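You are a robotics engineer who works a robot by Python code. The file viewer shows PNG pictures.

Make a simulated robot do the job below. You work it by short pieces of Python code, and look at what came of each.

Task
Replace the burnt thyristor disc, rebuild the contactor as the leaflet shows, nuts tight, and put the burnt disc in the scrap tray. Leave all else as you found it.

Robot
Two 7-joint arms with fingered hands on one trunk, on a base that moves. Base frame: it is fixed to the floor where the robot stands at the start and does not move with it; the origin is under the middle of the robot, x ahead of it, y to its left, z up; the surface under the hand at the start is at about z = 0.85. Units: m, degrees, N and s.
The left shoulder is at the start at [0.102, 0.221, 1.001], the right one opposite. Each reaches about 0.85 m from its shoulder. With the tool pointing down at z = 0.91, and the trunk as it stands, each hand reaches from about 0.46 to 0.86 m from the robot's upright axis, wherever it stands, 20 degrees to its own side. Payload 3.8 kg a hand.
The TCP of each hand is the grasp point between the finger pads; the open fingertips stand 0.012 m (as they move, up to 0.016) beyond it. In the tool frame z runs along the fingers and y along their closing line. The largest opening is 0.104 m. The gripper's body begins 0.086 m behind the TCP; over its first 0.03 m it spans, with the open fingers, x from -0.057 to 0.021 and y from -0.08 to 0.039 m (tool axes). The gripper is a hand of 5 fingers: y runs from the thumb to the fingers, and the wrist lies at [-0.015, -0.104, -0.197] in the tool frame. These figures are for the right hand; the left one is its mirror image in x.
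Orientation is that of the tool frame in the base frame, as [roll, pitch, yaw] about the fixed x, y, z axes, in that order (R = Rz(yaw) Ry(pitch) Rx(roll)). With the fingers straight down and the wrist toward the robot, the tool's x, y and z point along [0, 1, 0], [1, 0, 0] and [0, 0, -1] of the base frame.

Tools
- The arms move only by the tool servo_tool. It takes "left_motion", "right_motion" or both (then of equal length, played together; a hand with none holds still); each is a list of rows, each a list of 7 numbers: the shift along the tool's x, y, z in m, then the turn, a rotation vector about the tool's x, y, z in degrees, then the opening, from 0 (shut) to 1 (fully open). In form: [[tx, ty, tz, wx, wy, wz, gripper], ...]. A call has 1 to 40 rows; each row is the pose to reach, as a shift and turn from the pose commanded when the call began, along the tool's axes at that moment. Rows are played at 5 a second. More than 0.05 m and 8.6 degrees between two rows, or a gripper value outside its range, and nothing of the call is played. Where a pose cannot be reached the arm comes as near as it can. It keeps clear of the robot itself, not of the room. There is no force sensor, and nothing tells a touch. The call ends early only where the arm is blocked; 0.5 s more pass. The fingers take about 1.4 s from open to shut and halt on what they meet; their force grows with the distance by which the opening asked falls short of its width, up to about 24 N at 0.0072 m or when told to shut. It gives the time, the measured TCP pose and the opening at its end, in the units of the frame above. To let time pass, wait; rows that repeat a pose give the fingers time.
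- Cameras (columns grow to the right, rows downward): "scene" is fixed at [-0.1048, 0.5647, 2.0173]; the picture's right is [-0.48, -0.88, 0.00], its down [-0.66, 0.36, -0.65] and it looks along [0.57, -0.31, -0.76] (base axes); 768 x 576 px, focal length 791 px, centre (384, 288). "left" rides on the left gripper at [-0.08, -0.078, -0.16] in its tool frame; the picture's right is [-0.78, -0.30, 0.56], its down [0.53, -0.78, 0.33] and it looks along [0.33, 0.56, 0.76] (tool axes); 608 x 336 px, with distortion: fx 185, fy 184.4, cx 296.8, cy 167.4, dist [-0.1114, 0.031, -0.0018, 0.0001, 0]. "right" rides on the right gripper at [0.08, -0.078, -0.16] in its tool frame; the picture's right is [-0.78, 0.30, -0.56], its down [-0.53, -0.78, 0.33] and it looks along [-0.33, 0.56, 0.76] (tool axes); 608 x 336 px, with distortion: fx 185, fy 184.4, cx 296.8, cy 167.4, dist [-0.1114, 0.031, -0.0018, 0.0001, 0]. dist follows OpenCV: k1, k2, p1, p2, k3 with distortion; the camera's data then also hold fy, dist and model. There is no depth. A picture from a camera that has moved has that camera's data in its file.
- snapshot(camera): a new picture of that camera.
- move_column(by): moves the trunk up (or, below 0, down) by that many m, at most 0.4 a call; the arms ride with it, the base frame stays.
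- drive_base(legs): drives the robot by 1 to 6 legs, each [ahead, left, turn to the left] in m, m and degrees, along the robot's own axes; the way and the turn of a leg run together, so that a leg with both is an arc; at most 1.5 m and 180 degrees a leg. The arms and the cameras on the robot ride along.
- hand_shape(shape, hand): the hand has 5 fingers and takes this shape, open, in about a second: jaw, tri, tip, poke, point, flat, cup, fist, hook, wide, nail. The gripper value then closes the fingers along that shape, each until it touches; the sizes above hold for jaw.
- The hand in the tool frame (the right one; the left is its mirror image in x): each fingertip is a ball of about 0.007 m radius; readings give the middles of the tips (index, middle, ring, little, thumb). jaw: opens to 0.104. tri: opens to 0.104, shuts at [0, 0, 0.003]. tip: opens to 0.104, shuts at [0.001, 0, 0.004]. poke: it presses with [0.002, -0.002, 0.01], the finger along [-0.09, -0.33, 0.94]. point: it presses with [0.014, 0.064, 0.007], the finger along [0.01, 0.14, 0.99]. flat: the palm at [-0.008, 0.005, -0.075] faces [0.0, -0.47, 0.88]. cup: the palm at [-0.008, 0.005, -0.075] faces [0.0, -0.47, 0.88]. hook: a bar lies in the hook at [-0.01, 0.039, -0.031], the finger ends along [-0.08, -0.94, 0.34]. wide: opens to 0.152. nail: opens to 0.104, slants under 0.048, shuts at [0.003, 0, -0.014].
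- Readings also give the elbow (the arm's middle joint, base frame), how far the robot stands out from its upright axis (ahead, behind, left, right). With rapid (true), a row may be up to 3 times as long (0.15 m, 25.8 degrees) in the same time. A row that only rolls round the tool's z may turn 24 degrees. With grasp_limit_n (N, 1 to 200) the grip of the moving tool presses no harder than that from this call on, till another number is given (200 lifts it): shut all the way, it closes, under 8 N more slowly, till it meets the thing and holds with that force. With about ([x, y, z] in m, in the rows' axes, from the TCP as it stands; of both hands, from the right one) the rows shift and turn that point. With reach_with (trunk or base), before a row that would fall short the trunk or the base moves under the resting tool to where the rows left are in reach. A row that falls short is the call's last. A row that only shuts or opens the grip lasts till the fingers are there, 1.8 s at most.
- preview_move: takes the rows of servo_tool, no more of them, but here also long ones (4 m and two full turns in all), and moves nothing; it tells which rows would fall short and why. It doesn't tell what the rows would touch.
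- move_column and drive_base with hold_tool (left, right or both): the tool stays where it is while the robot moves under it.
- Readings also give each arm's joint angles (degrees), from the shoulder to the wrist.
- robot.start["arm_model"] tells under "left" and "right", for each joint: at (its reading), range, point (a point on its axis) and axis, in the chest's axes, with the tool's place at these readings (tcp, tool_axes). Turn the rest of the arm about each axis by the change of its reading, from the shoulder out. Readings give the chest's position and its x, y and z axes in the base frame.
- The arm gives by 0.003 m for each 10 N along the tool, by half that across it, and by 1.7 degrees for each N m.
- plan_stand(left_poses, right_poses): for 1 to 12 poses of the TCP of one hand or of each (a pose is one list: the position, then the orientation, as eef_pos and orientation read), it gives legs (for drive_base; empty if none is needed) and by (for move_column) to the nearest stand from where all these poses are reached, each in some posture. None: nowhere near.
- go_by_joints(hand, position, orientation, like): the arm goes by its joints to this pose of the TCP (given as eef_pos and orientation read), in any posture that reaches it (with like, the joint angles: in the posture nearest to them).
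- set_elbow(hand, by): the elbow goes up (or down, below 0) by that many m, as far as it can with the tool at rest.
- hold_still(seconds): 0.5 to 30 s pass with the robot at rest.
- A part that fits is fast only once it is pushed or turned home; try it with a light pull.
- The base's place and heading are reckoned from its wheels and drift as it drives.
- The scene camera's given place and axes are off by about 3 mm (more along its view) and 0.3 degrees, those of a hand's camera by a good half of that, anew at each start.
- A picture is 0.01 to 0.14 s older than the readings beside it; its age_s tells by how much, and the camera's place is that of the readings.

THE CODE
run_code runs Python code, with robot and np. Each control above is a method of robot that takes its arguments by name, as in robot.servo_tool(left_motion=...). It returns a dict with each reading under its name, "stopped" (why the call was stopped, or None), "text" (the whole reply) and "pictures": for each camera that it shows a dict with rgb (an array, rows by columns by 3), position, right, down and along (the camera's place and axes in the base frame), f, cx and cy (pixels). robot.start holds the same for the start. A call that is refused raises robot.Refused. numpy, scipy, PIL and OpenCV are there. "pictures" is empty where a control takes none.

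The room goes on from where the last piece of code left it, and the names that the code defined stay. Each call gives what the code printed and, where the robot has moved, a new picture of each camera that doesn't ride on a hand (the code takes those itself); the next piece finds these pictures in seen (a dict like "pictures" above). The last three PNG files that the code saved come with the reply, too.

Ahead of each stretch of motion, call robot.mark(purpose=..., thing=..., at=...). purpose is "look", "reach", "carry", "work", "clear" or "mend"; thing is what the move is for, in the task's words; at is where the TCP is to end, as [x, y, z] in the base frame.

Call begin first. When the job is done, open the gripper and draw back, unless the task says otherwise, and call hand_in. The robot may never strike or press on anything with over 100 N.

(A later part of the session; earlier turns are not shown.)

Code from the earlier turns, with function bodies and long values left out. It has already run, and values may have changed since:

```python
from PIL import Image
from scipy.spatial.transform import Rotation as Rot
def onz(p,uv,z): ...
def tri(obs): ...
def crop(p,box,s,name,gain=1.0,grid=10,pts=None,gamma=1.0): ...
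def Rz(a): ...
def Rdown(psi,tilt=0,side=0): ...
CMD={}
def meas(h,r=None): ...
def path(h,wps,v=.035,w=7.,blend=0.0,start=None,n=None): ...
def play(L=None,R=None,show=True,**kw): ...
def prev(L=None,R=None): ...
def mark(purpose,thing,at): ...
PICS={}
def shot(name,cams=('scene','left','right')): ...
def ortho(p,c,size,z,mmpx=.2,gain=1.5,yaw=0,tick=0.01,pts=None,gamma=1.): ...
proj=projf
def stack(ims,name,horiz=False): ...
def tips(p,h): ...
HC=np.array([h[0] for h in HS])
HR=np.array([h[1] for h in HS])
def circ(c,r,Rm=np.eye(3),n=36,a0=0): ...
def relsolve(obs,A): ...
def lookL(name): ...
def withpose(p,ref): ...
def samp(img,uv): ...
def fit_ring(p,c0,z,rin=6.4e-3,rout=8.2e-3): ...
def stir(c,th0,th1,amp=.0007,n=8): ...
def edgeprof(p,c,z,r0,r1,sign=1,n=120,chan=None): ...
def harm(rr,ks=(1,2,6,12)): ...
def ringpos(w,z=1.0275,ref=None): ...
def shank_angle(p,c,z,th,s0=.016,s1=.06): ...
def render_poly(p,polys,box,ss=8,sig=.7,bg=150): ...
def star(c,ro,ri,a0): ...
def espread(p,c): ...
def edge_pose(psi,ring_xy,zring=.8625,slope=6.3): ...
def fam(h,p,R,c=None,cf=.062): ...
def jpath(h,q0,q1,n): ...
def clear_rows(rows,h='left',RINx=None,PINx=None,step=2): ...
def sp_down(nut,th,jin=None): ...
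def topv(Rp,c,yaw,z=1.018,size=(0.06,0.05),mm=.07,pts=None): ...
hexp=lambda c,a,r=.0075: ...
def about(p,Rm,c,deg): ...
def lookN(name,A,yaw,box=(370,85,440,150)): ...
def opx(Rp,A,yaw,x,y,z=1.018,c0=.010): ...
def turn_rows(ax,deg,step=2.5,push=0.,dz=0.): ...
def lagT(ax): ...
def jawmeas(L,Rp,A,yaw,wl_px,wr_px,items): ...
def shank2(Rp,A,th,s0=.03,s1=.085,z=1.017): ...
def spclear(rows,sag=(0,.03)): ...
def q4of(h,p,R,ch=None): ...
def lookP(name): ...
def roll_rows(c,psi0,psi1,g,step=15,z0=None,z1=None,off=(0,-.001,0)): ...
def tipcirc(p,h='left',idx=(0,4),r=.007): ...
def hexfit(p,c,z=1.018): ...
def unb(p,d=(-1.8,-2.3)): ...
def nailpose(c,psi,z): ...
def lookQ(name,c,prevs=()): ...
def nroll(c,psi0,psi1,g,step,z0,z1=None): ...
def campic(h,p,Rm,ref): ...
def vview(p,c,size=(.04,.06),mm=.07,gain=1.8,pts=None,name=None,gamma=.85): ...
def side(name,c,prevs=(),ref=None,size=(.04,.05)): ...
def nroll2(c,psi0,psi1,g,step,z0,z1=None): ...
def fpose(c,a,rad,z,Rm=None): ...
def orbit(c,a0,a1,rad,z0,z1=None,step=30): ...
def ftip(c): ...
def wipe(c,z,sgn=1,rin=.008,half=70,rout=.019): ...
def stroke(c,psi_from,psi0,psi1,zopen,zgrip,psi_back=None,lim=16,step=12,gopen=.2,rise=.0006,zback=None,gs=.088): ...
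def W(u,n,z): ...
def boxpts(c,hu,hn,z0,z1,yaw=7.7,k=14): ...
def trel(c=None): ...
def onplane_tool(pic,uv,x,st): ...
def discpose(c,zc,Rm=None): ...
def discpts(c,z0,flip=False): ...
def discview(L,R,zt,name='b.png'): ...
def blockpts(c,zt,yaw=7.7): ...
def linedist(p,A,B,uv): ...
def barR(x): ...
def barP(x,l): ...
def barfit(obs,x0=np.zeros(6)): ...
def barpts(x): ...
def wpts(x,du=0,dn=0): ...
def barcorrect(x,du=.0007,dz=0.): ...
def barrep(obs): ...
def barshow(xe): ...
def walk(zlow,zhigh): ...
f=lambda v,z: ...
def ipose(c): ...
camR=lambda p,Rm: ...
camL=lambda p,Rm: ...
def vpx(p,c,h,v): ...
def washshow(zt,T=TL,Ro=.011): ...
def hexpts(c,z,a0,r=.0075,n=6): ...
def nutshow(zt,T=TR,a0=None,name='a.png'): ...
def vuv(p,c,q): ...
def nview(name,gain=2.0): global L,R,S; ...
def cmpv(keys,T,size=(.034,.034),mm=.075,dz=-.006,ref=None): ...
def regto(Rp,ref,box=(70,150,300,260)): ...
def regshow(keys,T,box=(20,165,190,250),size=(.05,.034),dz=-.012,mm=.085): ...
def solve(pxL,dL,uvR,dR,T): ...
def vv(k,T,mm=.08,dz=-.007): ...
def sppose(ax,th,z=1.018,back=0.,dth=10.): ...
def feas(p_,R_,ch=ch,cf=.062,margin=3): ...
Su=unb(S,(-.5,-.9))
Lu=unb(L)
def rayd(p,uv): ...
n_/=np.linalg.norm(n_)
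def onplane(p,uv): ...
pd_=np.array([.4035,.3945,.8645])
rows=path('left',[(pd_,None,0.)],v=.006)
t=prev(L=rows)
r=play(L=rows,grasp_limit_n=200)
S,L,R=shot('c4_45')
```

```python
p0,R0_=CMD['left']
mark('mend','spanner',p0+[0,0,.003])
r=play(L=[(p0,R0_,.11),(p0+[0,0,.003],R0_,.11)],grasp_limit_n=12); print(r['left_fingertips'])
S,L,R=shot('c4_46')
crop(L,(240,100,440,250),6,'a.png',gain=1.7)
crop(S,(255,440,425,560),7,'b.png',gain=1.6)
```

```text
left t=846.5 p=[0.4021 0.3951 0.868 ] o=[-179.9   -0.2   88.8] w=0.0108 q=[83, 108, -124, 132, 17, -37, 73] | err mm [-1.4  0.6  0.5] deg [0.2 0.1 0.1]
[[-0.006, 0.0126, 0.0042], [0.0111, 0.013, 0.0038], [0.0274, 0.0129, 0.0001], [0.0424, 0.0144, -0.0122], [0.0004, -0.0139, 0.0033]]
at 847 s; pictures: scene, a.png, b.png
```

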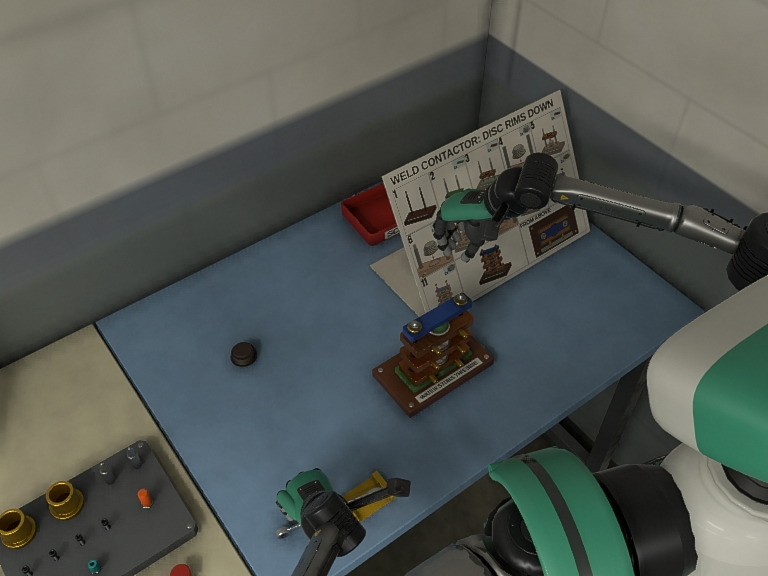

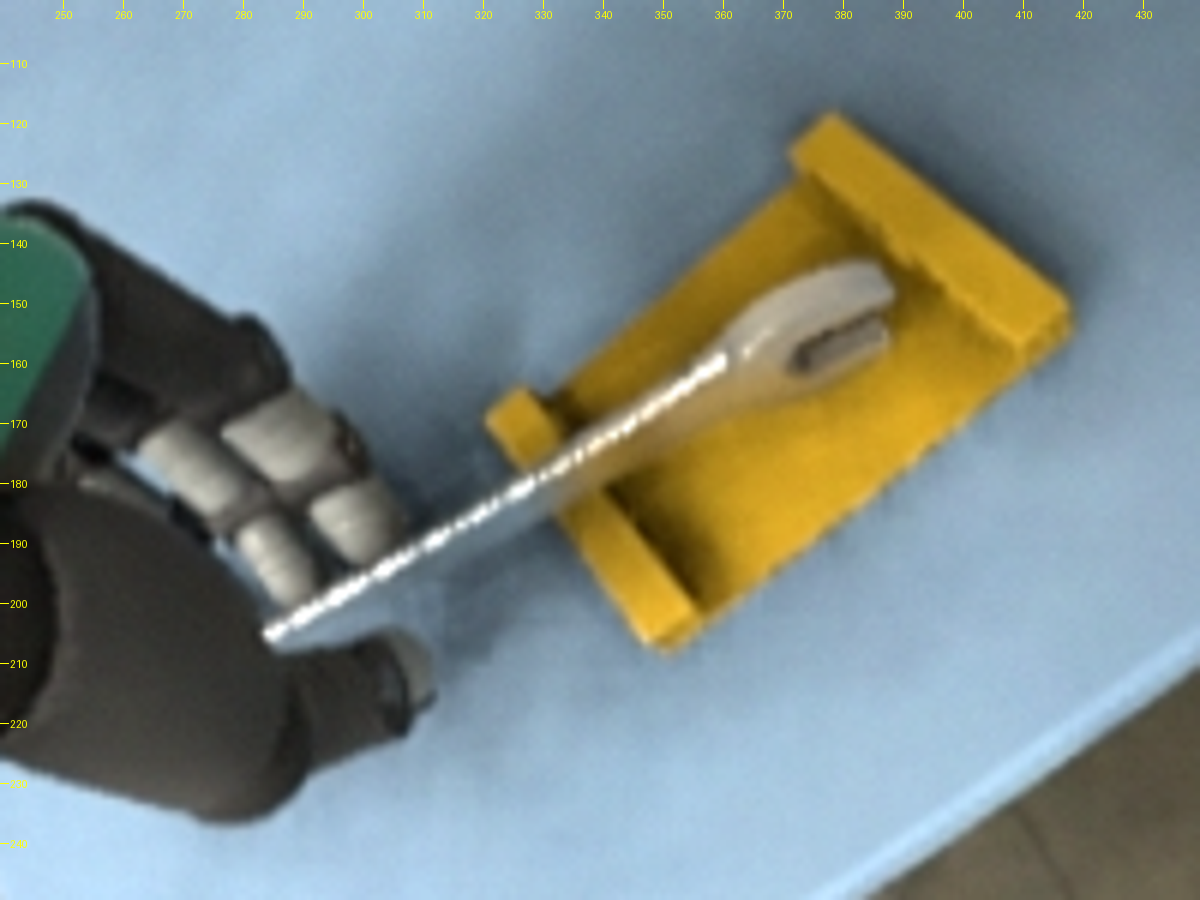

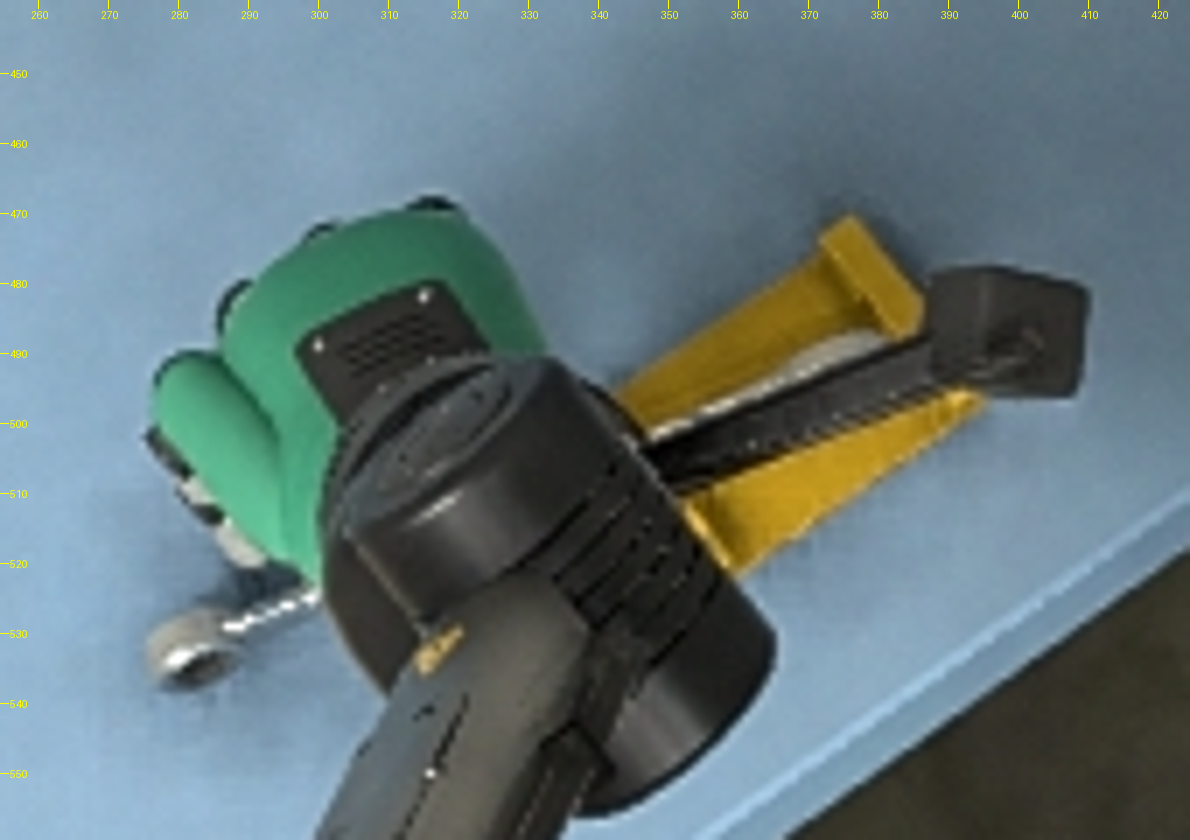

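```python
p0,R0_=CMD['left']
mark('mend','spanner',p0+[0,0,.018])
r=play(L=[(p0+[0,0,.001],R0_,0.)],grasp_limit_n=12); print(r['left_fingertips'])
shot('c4_47',('left',))
r=play(L=path('left',[(p0+[0,0,.019],None,0.)],v=.008),grasp_limit_n=12); print(r['left_fingertips'])
S,L,R=shot('c4_48')
stack([crop(PICS[k,'l'],(260,100,430,240),4,None,gain=1.7) for k in ('c4_47','c4_48')],'a.png',True)
crop(S,(255,440,425,560),7,'b.png',gain=1.6)
```

```text
left t=847.4 p=[0.4016 0.3952 0.8675] o=[-179.9   -0.2   88.8] w=0.0001 q=[83, 108, -124, 132, 18, -37, 73] | err mm [-1.9  0.7 -1. ] deg [0.2 0.1 0.1]
[[-0.0061, 0.0083, 0.0036], [0.0107, 0.0064, 0.0042], [0.0282, 0.0033, 0.0006], [0.0427, 0.004, -0.0115], [-0.0009, -0.008, 0.0032]]
left t=848.6 p=[0.402  0.3941 0.8872] o=[-179.9   -0.2   88.8] w=0.0001 q=[82, 110, -120, 135, 22, -38, 69] | err mm [-1.5 -0.4  0.7] deg [0.2 0.1 0.1]
[[-0.0061, 0.0083, 0.0036], [0.0107, 0.0064, 0.0042], [0.0272, 0.0043, 0.0003], [0.0427, 0.004, -0.0115], [-0.001, -0.0064, 0.0027]]
at 849 s; pictures: scene, a.png, b.png
```

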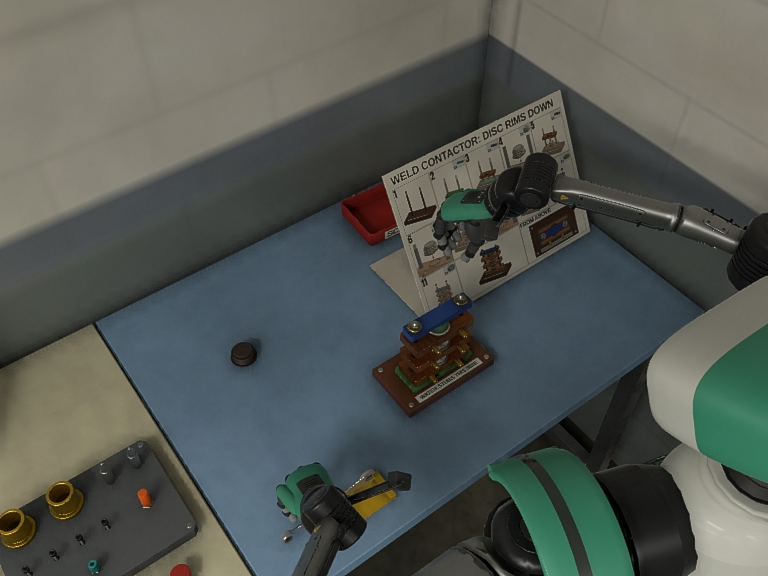

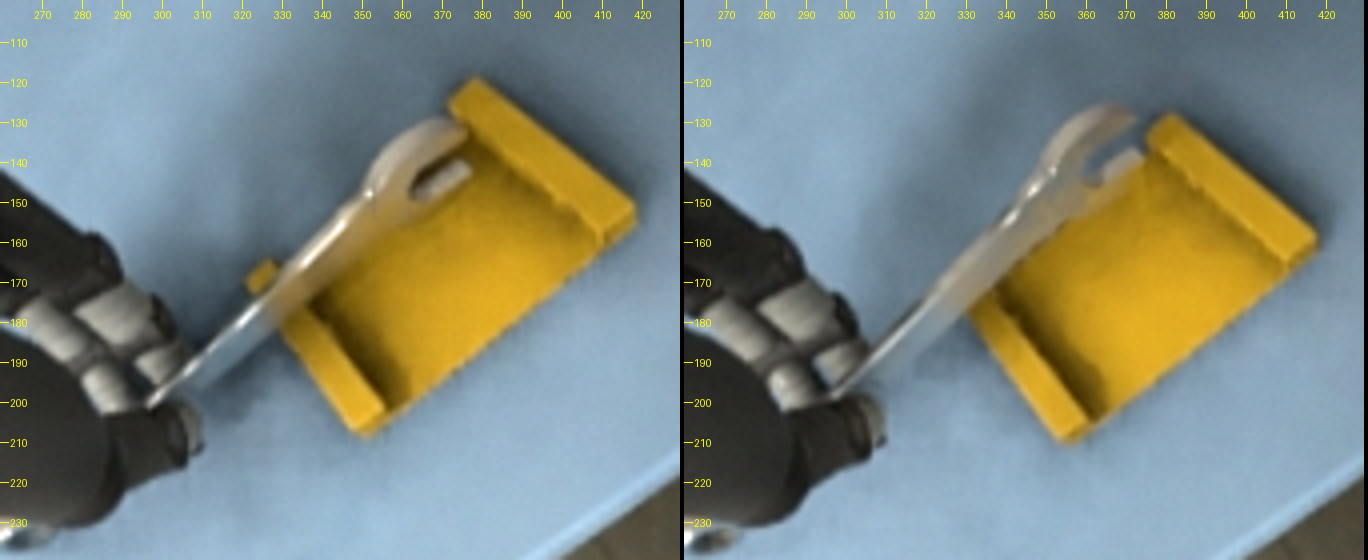

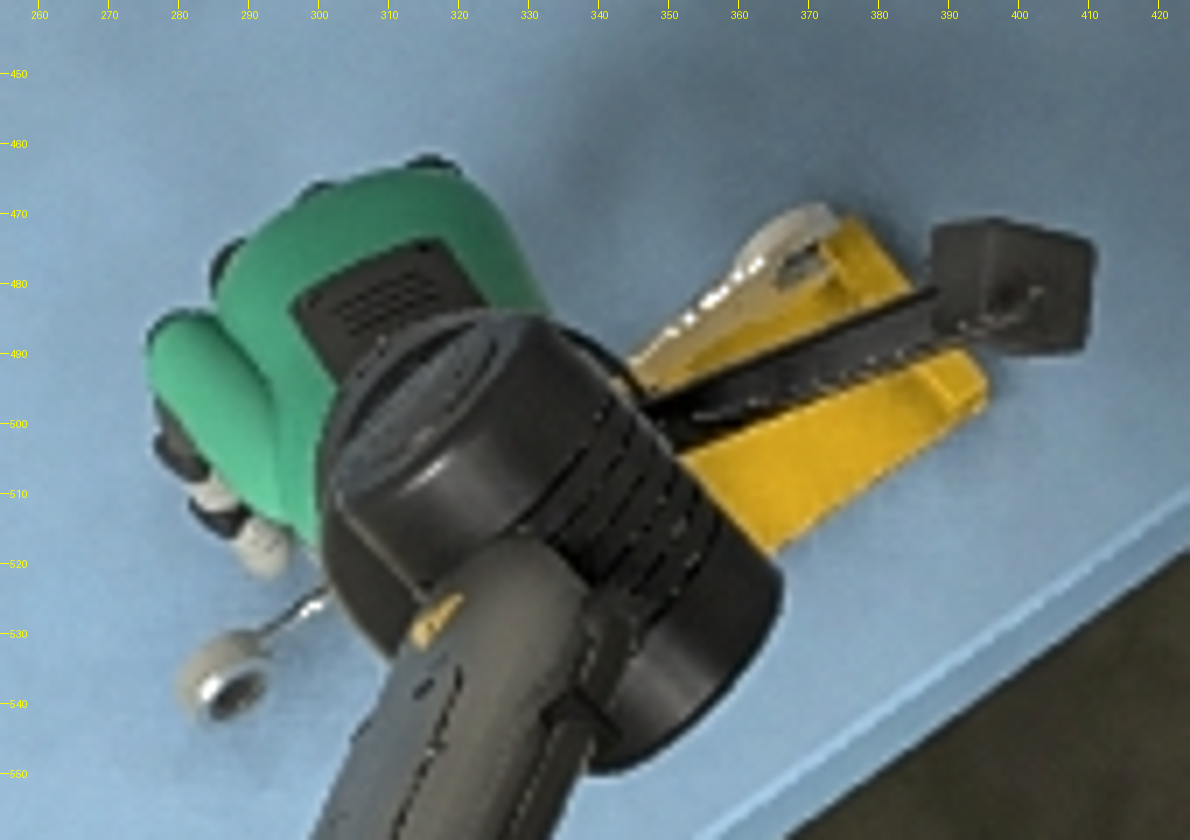

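```python
Su=unb(S,(-.5,-.9)); Lu=unb(L)
crop(L,(240,200,300,260),12,'a.png',gain=1.8)
for nm,a,b in (('up tip',(371.5,128.7),(373.5,471)),('low tip',(373.5,138),(373,477.5)),('seat',(359.5,141.5),(365.5,479.5))):
    print(nm,tri([(Lu,a),(Su,b)]))
print('ring rays',[onz(Su,np.array([286.3,536.]),z).round(4) for z in (.87,.88,.89)])
print(meas('left')[0])
Sold=unb(PICS['c4_40','s'],(-.5,-.9))
stack([ortho(q,(.40,.32),(.08,.11),.862,mmpx=.16) for q in (Sold,unb(PICS['c4_44','l']))],'b.png',True)
```

```text
up tip (array([0.4147, 0.2976, 0.9017]), [array([ 0.21, -0.88]), array([-0.19,  0.48])])
low tip (array([0.4095, 0.301 , 0.8941]), [array([0.  , 0.07]), array([ 0.01, -0.04])])
seat (array([0.411 , 0.3132, 0.8986]), [array([0.08, 1.19]), array([ 0.07, -0.71])])
ring rays [array([0.3984, 0.4554, 0.87  ]), array([0.3941, 0.4564, 0.88  ]), array([0.3897, 0.4574, 0.89  ])]
[0.402  0.3941 0.8872]
at 849 s; pictures: a.png, b.png
```

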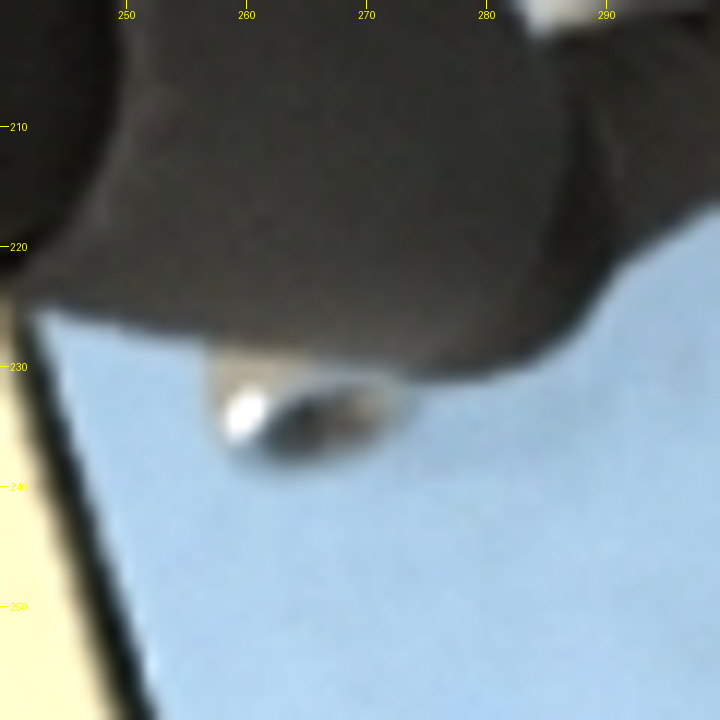

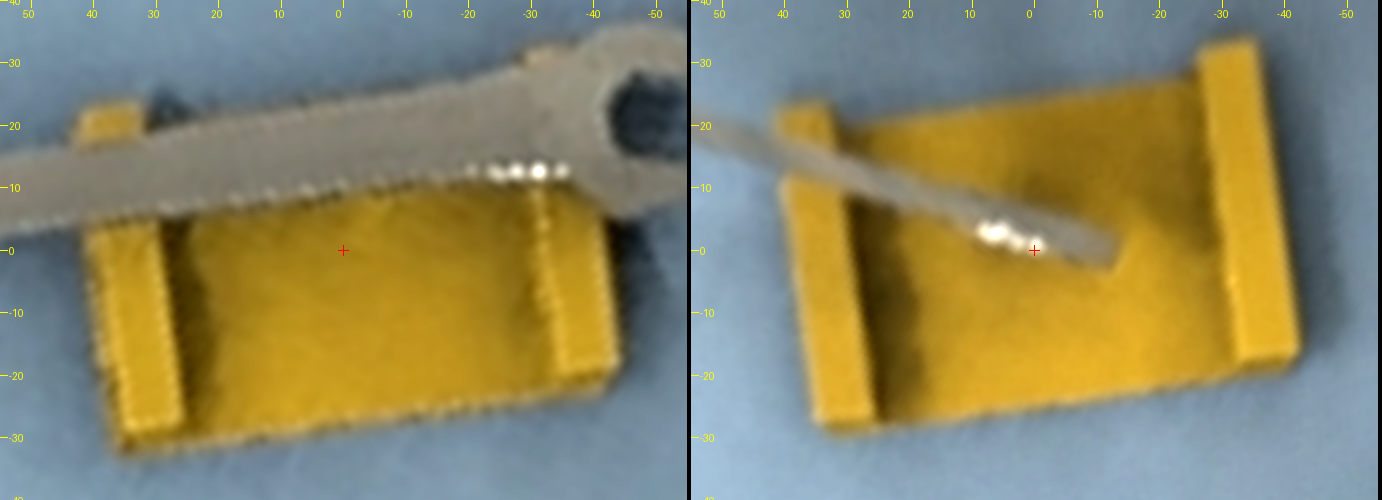

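```python
p0,R0_=CMD['left']
for ti in (0,5,10): print(ti,q4of('left',np.array([.41,.359,.8755]),Rdown(89,ti)),q4of('left',np.array([.397,.359,.877]),Rdown(89,ti)))
Rt=Rdown(89.5,6); pt=np.array([.4125,.359,.8755])
rows=path('left',[((.411,.363,.888),Rt,0.),(pt,Rt,0.,.006)],v=.012,blend=.5)
rows2=[(pt+[-dx,0,dz],Rt,g) for dx,dz,g in ((.002,0,.035),(.005,0,.07),(.008,.0003,.11),(.011,.0006,.14),(.013,.001,.16))]
t=prev(L=rows+rows2); print(t[:300])
```

```text
0 134.6030823175794 136.7347127603264
5 135.686123218105 137.69624026027745
10 136.17223153413056 138.05434384651414
every row is in reach
left fingertips at the last pose, as now bent (base frame): [[0.406, 0.353, 0.873], [0.405, 0.37, 0.873], [0.402, 0.386, 0.877], [0.401, 0.402, 0.889], [0.391, 0.358, 0.873]]
at 849 s; pictures: scene
```

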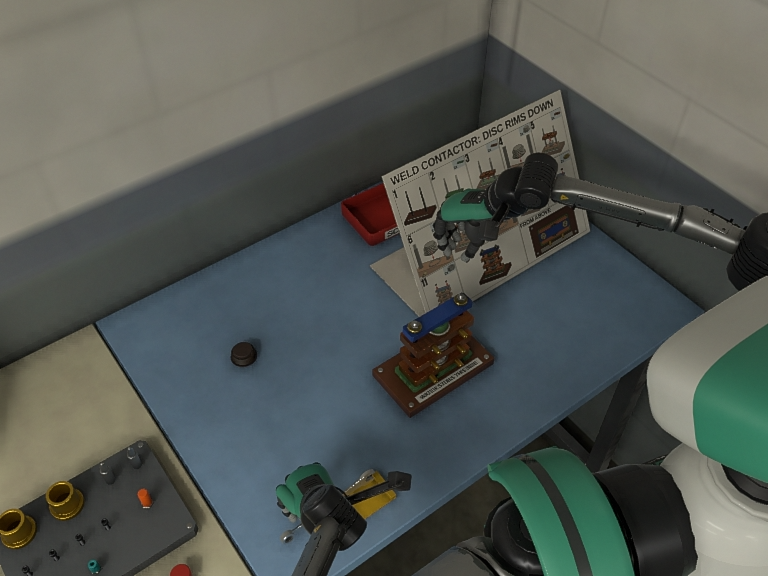

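```python
mark('mend','spanner',pt)
r=play(L=rows,grasp_limit_n=12); print(r['left_fingertips'])
S,L,R=shot('c4_49')
crop(L,(240,100,440,250),6,'a.png',gain=1.7)
crop(S,(275,430,445,550),7,'b.png',gain=1.6)
```

```text
left t=850.1 p=[0.4123 0.3598 0.876 ] o=[174.2   0.   89.3] w=0.0001 q=[81, 102, -125, 135, 2, -43, 90] | err mm [-0.2  0.8  0.5] deg [ 0.   0.2 -0.2]
[[-0.0061, 0.0083, 0.0036], [0.0107, 0.0064, 0.0042], [0.0272, 0.0043, 0.0003], [0.0427, 0.004, -0.0115], [-0.001, -0.0064, 0.0027]]
at 850 s; pictures: scene, a.png, b.png
```

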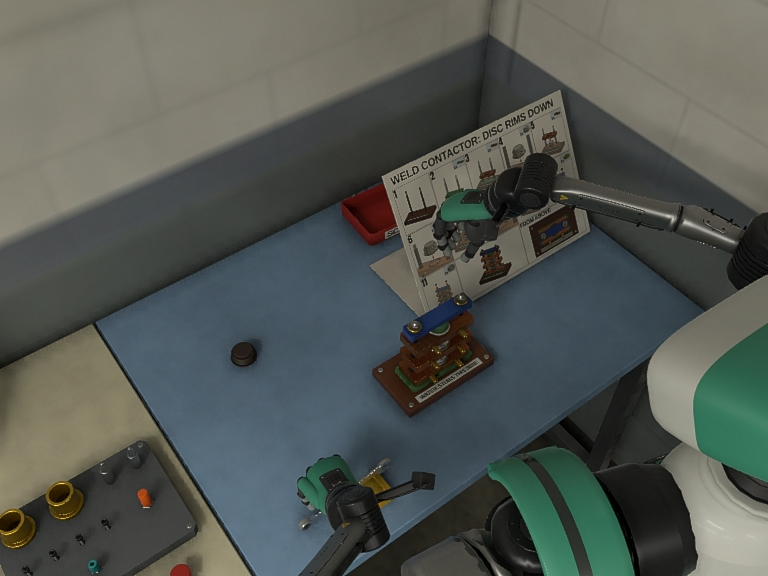

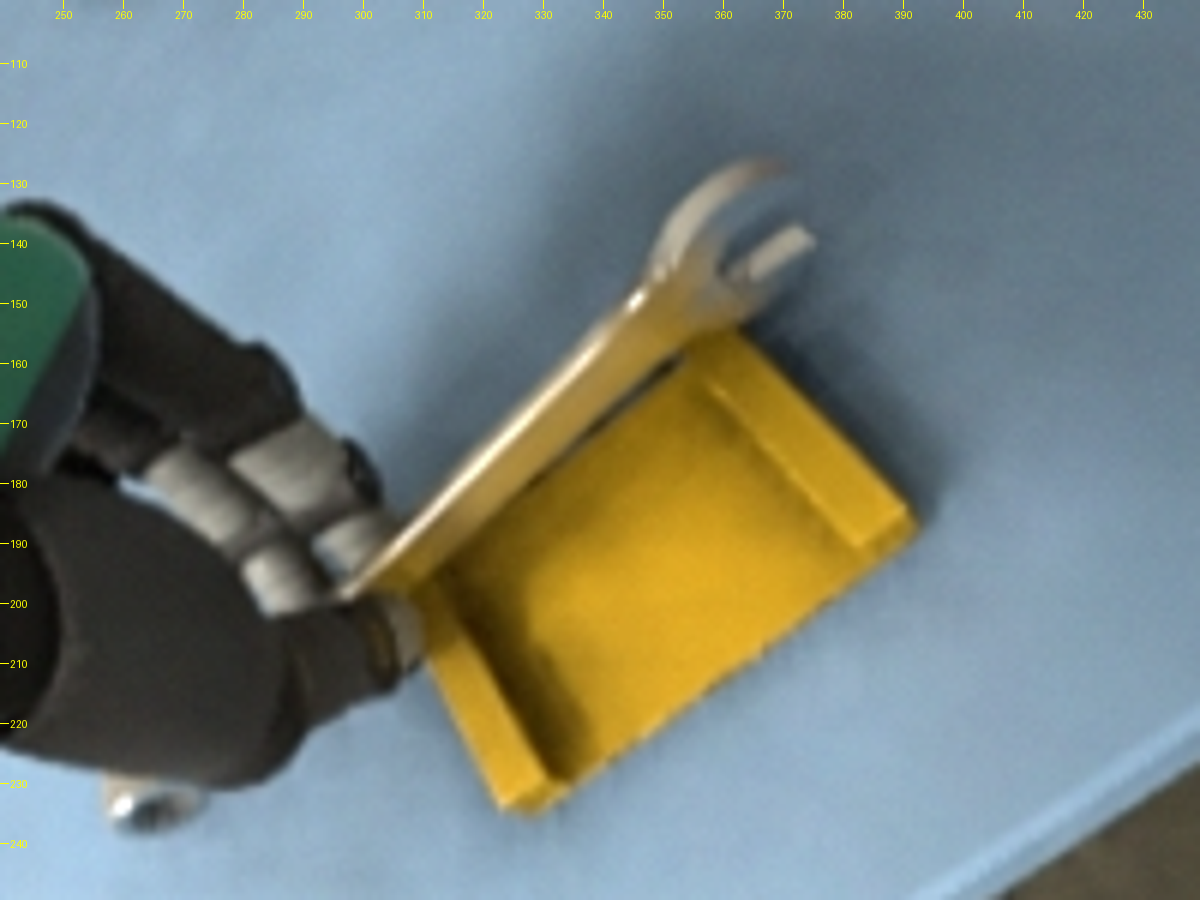

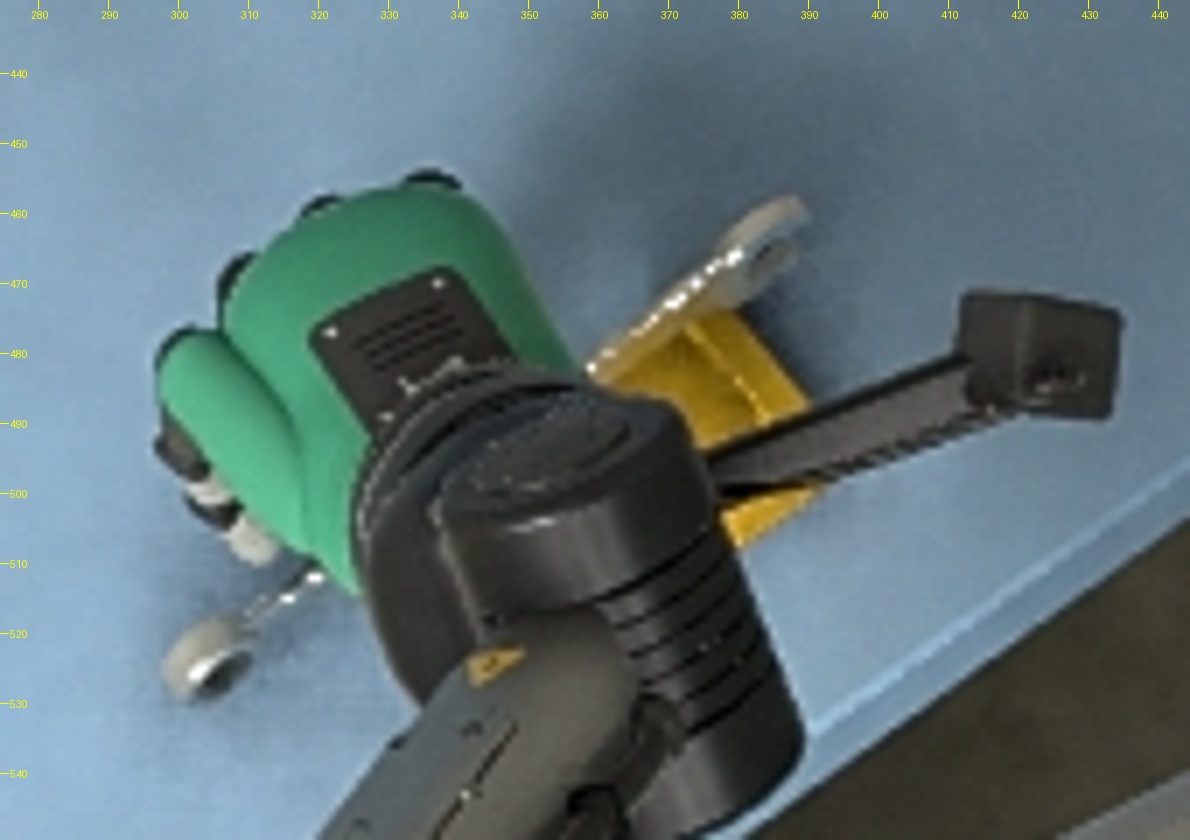

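```python
pt2=pt+[-.007,-.001,-.001]
rows2=[(pt+[-.003,0,0],Rt,0.),(pt2,Rt,0.)]+[(pt2+[-dx,0,dz],Rt,g) for dx,dz,g in ((.002,0,.035),(.005,0,.07),(.008,.0003,.11),(.011,.0006,.14),(.013,.001,.17))]
t=prev(L=rows2); print(t[:40]); assert t.lower().startswith('every')
mark('mend','spanner',rows2[-1][0])
r=play(L=rows2,grasp_limit_n=12); print(r['left_fingertips'])
S,L,R=shot('c4_50')
crop(L,(240,100,440,250),6,'a.png',gain=1.7)
crop(S,(275,430,445,550),7,'b.png',gain=1.6)
```

```text
every row is in reach
left fingertips at
left t=852.0 p=[0.3906 0.3585 0.875 ] o=[174.2   0.   89.3] w=0.0173 q=[80, 105, -126, 138, -2, -43, 91] | err mm [-1.9  0.5 -0.5] deg [ 0.   0.2 -0.2]
[[-0.0059, 0.0155, 0.0036], [0.0109, 0.0153, 0.0048], [0.0265, 0.0162, 0.0007], [0.0428, 0.0177, -0.0122], [0.0004, -0.0175, 0.0031]]
at 852 s; pictures: scene, a.png, b.png
```

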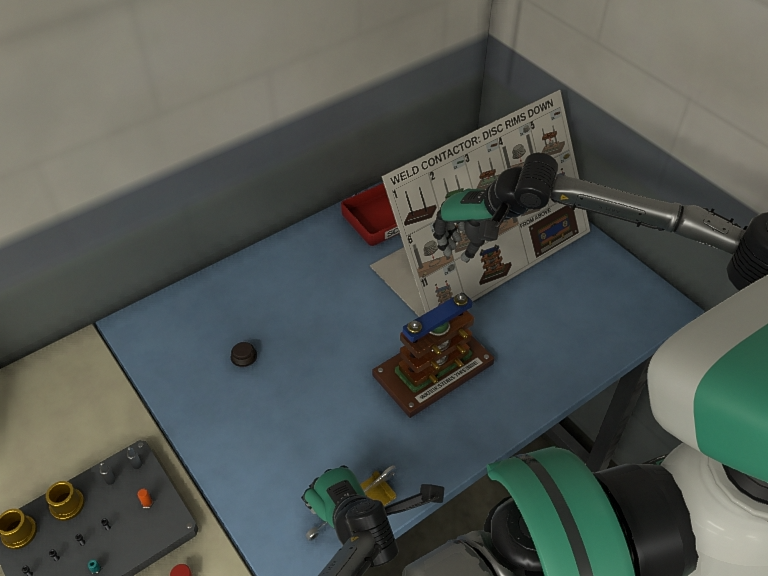

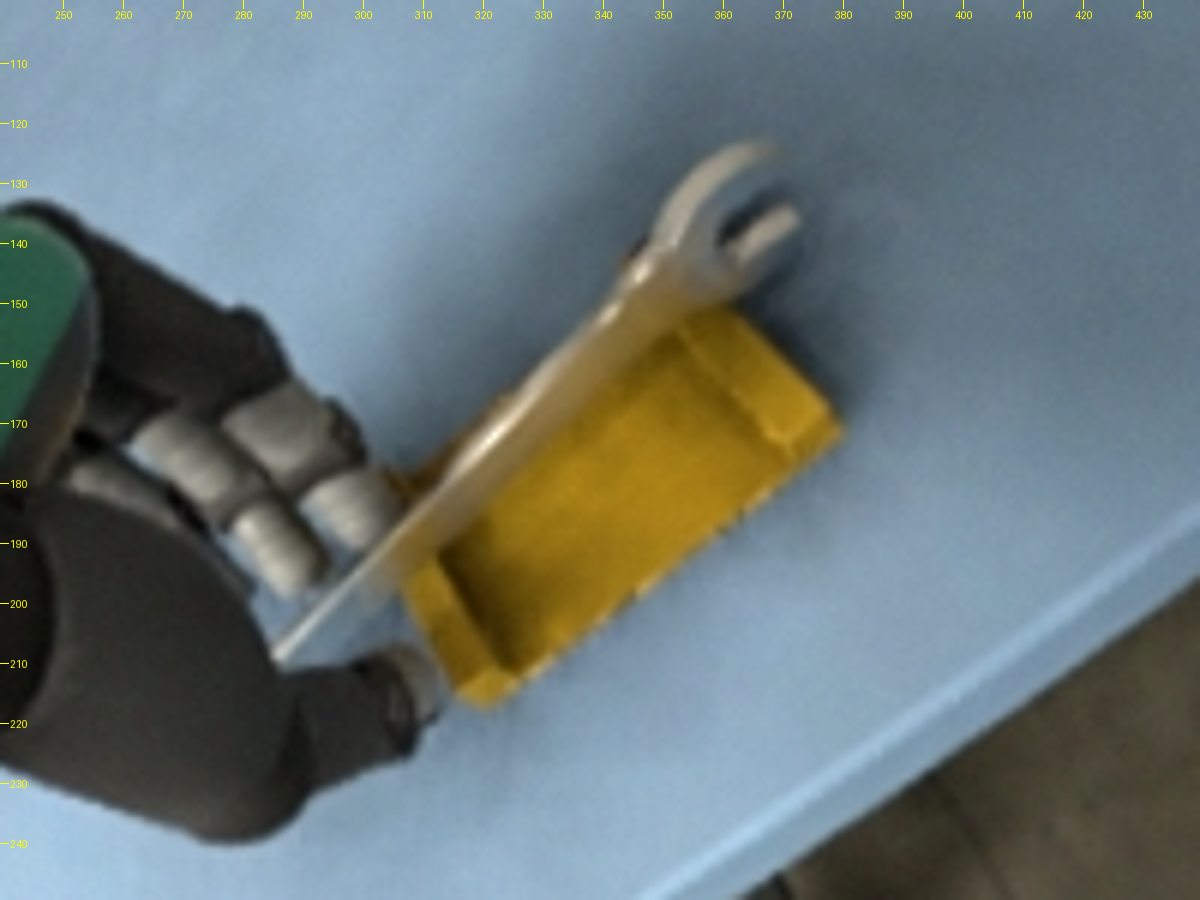

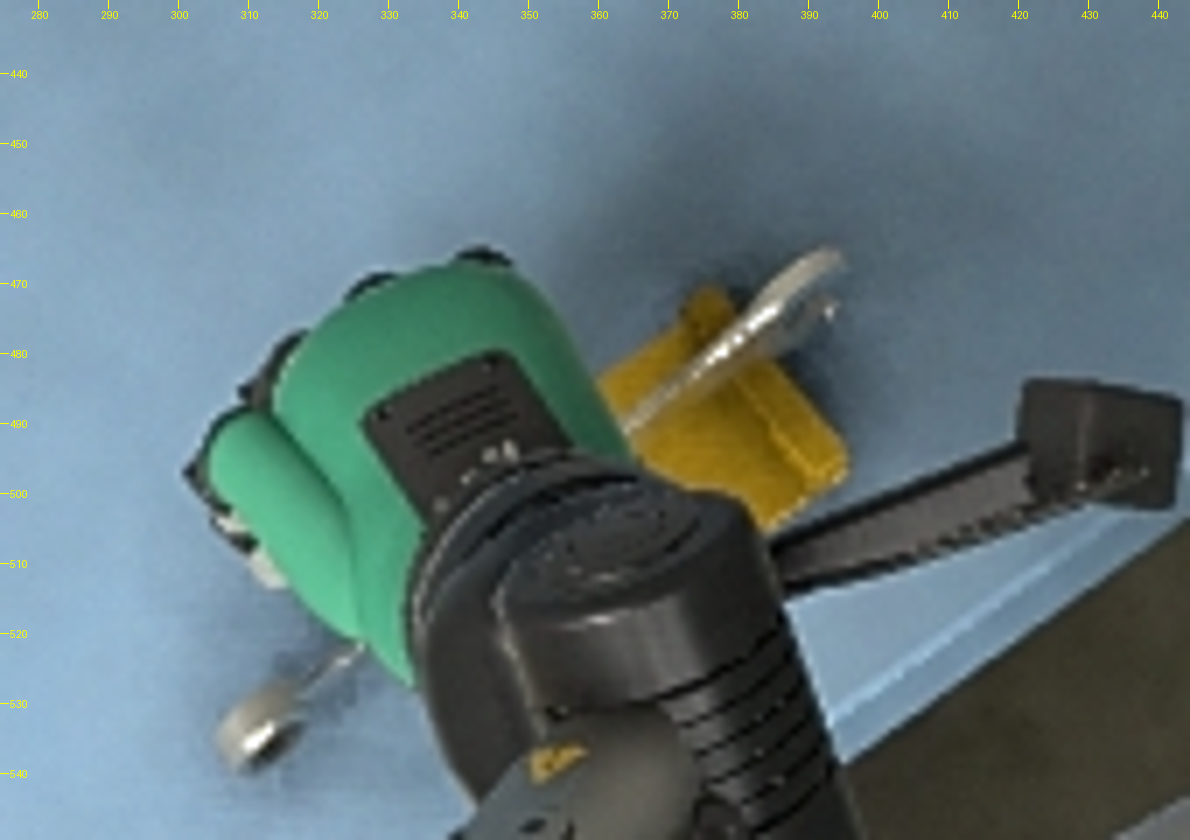

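```python
Lu=unb(L); Su=unb(S,(-.5,-.9))
E=np.array([onz(Lu,np.array(uv,float),z) for uv,z in (((285.5,209),.874),((306,186.5),.874),((322,172),.875))]); print(E)
print(onz(Su,np.array([311.5,534.5]),.868),onz(Su,np.array([321,525.]),.874),onz(Su,np.array([366,490.]),.875))
for ti in (6,20,30,36): print(ti,q4of('left',np.array([.40,.372,.872]),Rdown(92,ti)))
p0,R0_=CMD['left']
pg=np.array([.3925,.372,.871]); Rg=Rdown(93,4)
piv=np.array([.3915,.372,.862]); axh=np.array([np.cos(np.radians(101)),np.sin(np.radians(101)),0])
rowsT=[]
for k in (.12,.34,.56,.78,1.):
    Q=Rot.from_rotvec(-axh*np.radians(31*k)).as_matrix(); rowsT.append((piv+Q@(pg-piv)+np.array([.012,0.002,.002])*k,Q@Rg,0.))
print(rowsT[-1][0],rowsT[-1][1][:,2])
t=prev(L=path('left',[(pg,Rg,.2)],v=.008)+rowsT); print(t[:400])
pe,Re,_=rowsT[-1]; print(((HC@Re.T+pe)[:,2]-HR).round(3).min(), np.c_[HC,HR if np.ndim(HR) else np.full(len(HC),HR)][np.argsort((HC@Re.T)[:,2]-HR)[:4]])
```

```text
[[0.3895 0.378  0.874 ]
 [0.4    0.3465 0.874 ]
 [0.4038 0.3239 0.875 ]]
[0.3832 0.4209 0.868 ] [0.3872 0.4026 0.874 ] [0.4046 0.3162 0.875 ]
6 136.03908777295794
20 135.2116425064022
30 131.82211510278006
36 128.80555008993528
[0.3998 0.3731 0.8722] [ 0.5643  0.0998 -0.8195]
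every row is in reach
left fingertips at the last pose, as now bent (base frame): [[0.414, 0.368, 0.878], [0.413, 0.385, 0.879], [0.41, 0.401, 0.883], [0.403, 0.415, 0.895], [0.386, 0.374, 0.86]]
0.86 [[ 0.    -0.006  0.001  0.008]
 [ 0.011  0.007  0.004  0.008]
 [-0.006  0.009  0.003  0.008]
 [ 0.028  0.005  0.     0.008]]
at 852 s; pictures: scene
```

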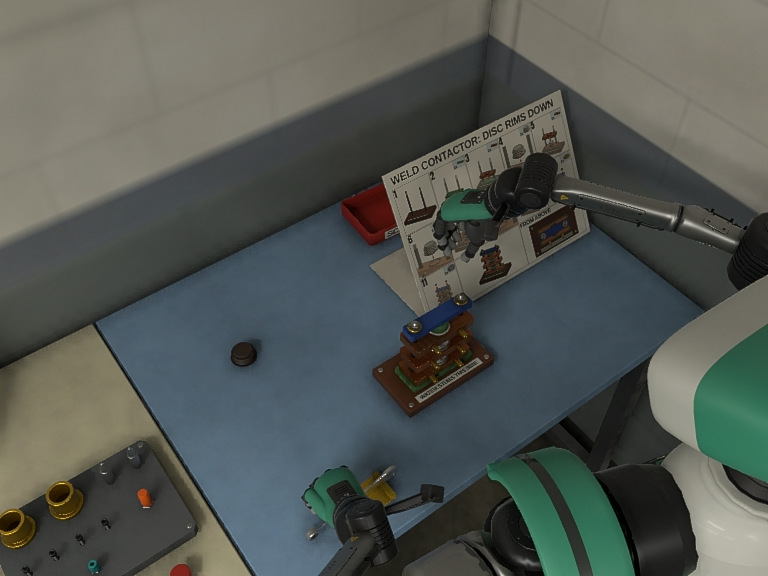

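```python
pg=np.array([.3925,.3745,.8712]); Rg=Rdown(93,4); piv=np.array([.392,.3745,.862])
rows=path('left',[(pg+[0,-.001,.002],Rg,.19),(pg,Rg,.19,.004)],v=.008)
rowsT=[]
for k in (.12,.34,.56,.78,1.):
    Q=Rz(-3*k)@Rot.from_rotvec(-axh*np.radians(31*k)).as_matrix(); rowsT.append((piv+Q@(pg-piv)+np.array([.010,0.001,.002*min(1,3*k)/k])*k,Q@Rg,0.))
t=prev(L=rows+rowsT); print(t[:40]); assert t.lower().startswith('every')
mark('mend','spanner',rowsT[-1][0])
r=play(L=rows+[(pg,Rg,0.)],grasp_limit_n=10); print(r['left_fingertips'])
shot('c4_51',('left',))
r=play(L=rowsT,grasp_limit_n=10); print(r['left_fingertips'])
S,L,R=shot('c4_52')
stack([crop(PICS[k,'l'],(260,100,420,240),4,None,gain=1.7) for k in ('c4_51','c4_52')],'a.png',True)
crop(S,(275,430,445,550),7,'b.png',gain=1.6)
```

```text
every row is in reach
left fingertips at
left t=854.5 p=[0.3908 0.3754 0.8708] o=[176.    0.   92.8] w=0.0001 q=[79, 105, -126, 137, 1, -44, 91] | err mm [-1.7  0.9 -0.4] deg [ 0.  -0.  -0.2]
[[-0.0065, 0.0072, 0.0045], [0.0108, 0.0042, 0.0038], [0.0281, 0.0011, 0.0002], [0.0434, 0.0022, -0.0127], [-0.001, -0.0101, 0.002]]
left t=856.2 p=[0.3944 0.3749 0.8738] o=[145.2  -4.1  91.4] w=0.0000 q=[60, 92, -131, 131, -56, -72, 131] | err mm [-3.3  0.1  1.7] deg [-0.  -0.   0.3]
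[[-0.0069, 0.0065, 0.0033], [0.0131, 0.0038, 0.0036], [0.0267, 0.0005, -0.0002], [0.0434, 0.0022, -0.0127], [-0.001, -0.0101, 0.002]]
at 856 s; pictures: scene, a.png, b.png
```

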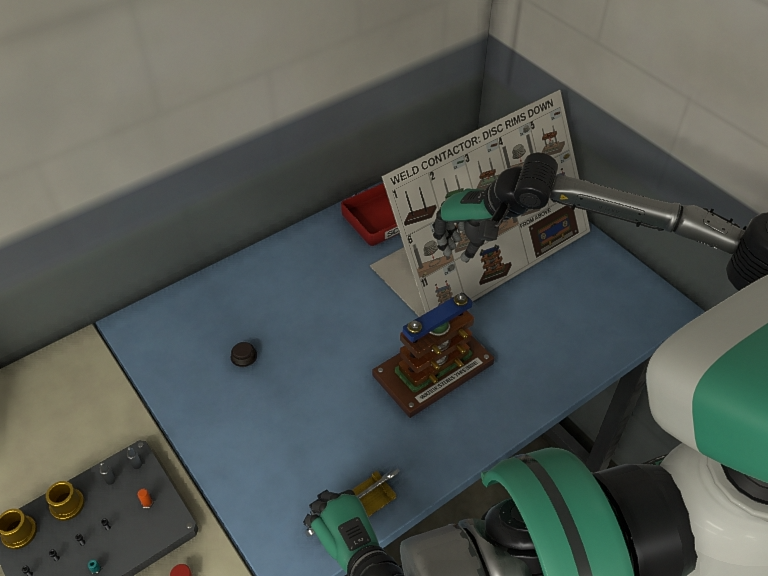

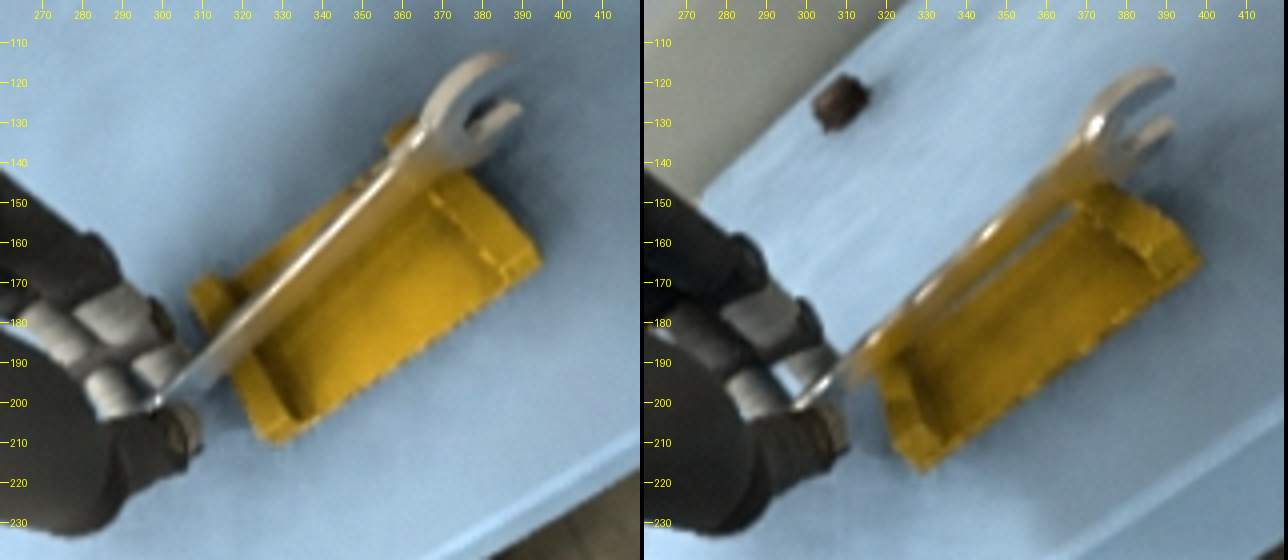

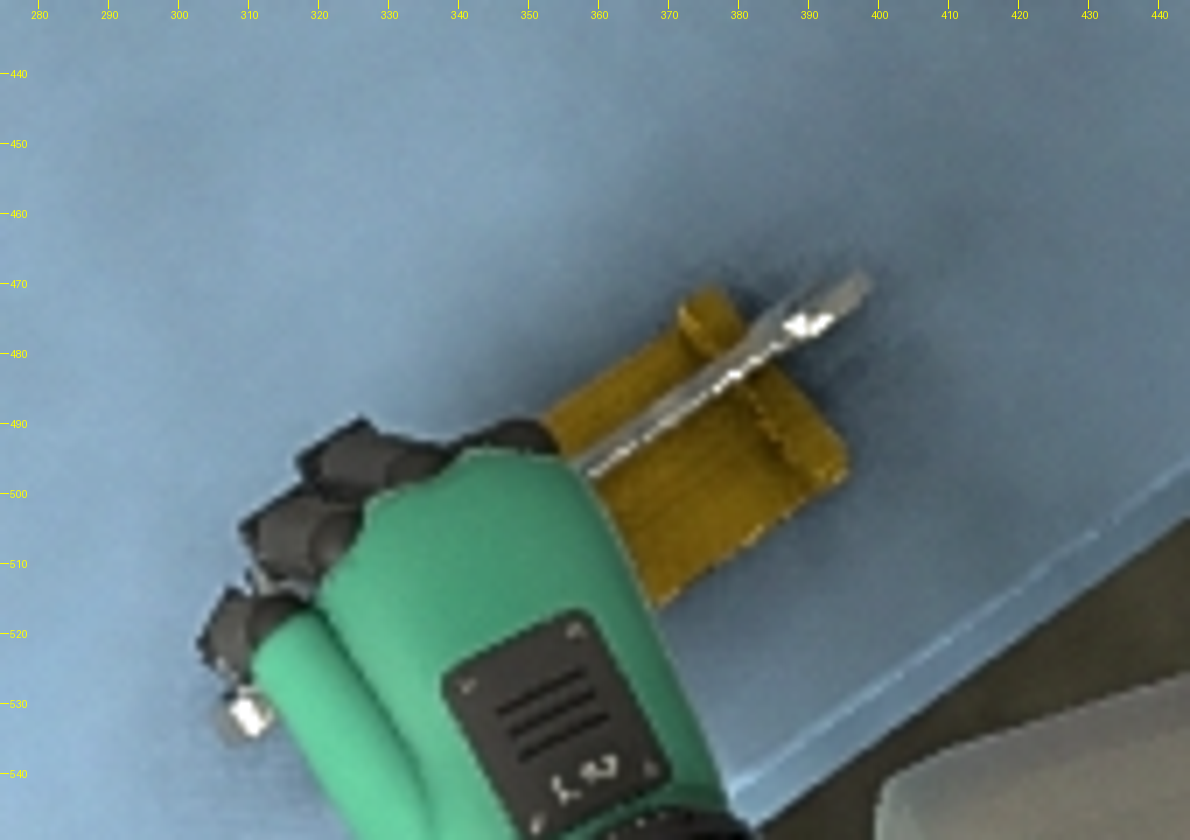

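```python
p0,R0_=CMD['left']
rows=[(p0+[0,0,.0005],R0_,.08),(p0+[-.001,0,.002],R0_,.17),(p0+[-.003,0,.004],R0_,.26),(p0+[-.005,.001,.006],R0_,.33)]
t=prev(L=rows); assert t.lower().startswith('every')
mark('mend','spanner',rows[-1][0])
r=play(L=rows,grasp_limit_n=10)
S,L,R=shot('c4_53')
crop(L,(260,100,420,240),6,'a.png',gain=1.7)
crop(S,(275,430,445,550),7,'b.png',gain=1.6)
```

```text
left t=858.3 p=[0.3909 0.3745 0.8786] o=[145.5  -3.9  91.2] w=0.0309 q=[60, 94, -131, 132, -57, -72, 130] | err mm [-1.8 -1.3  0.5] deg [-0.2  0.2  0.1]
at 858 s; pictures: scene, a.png, b.png
```

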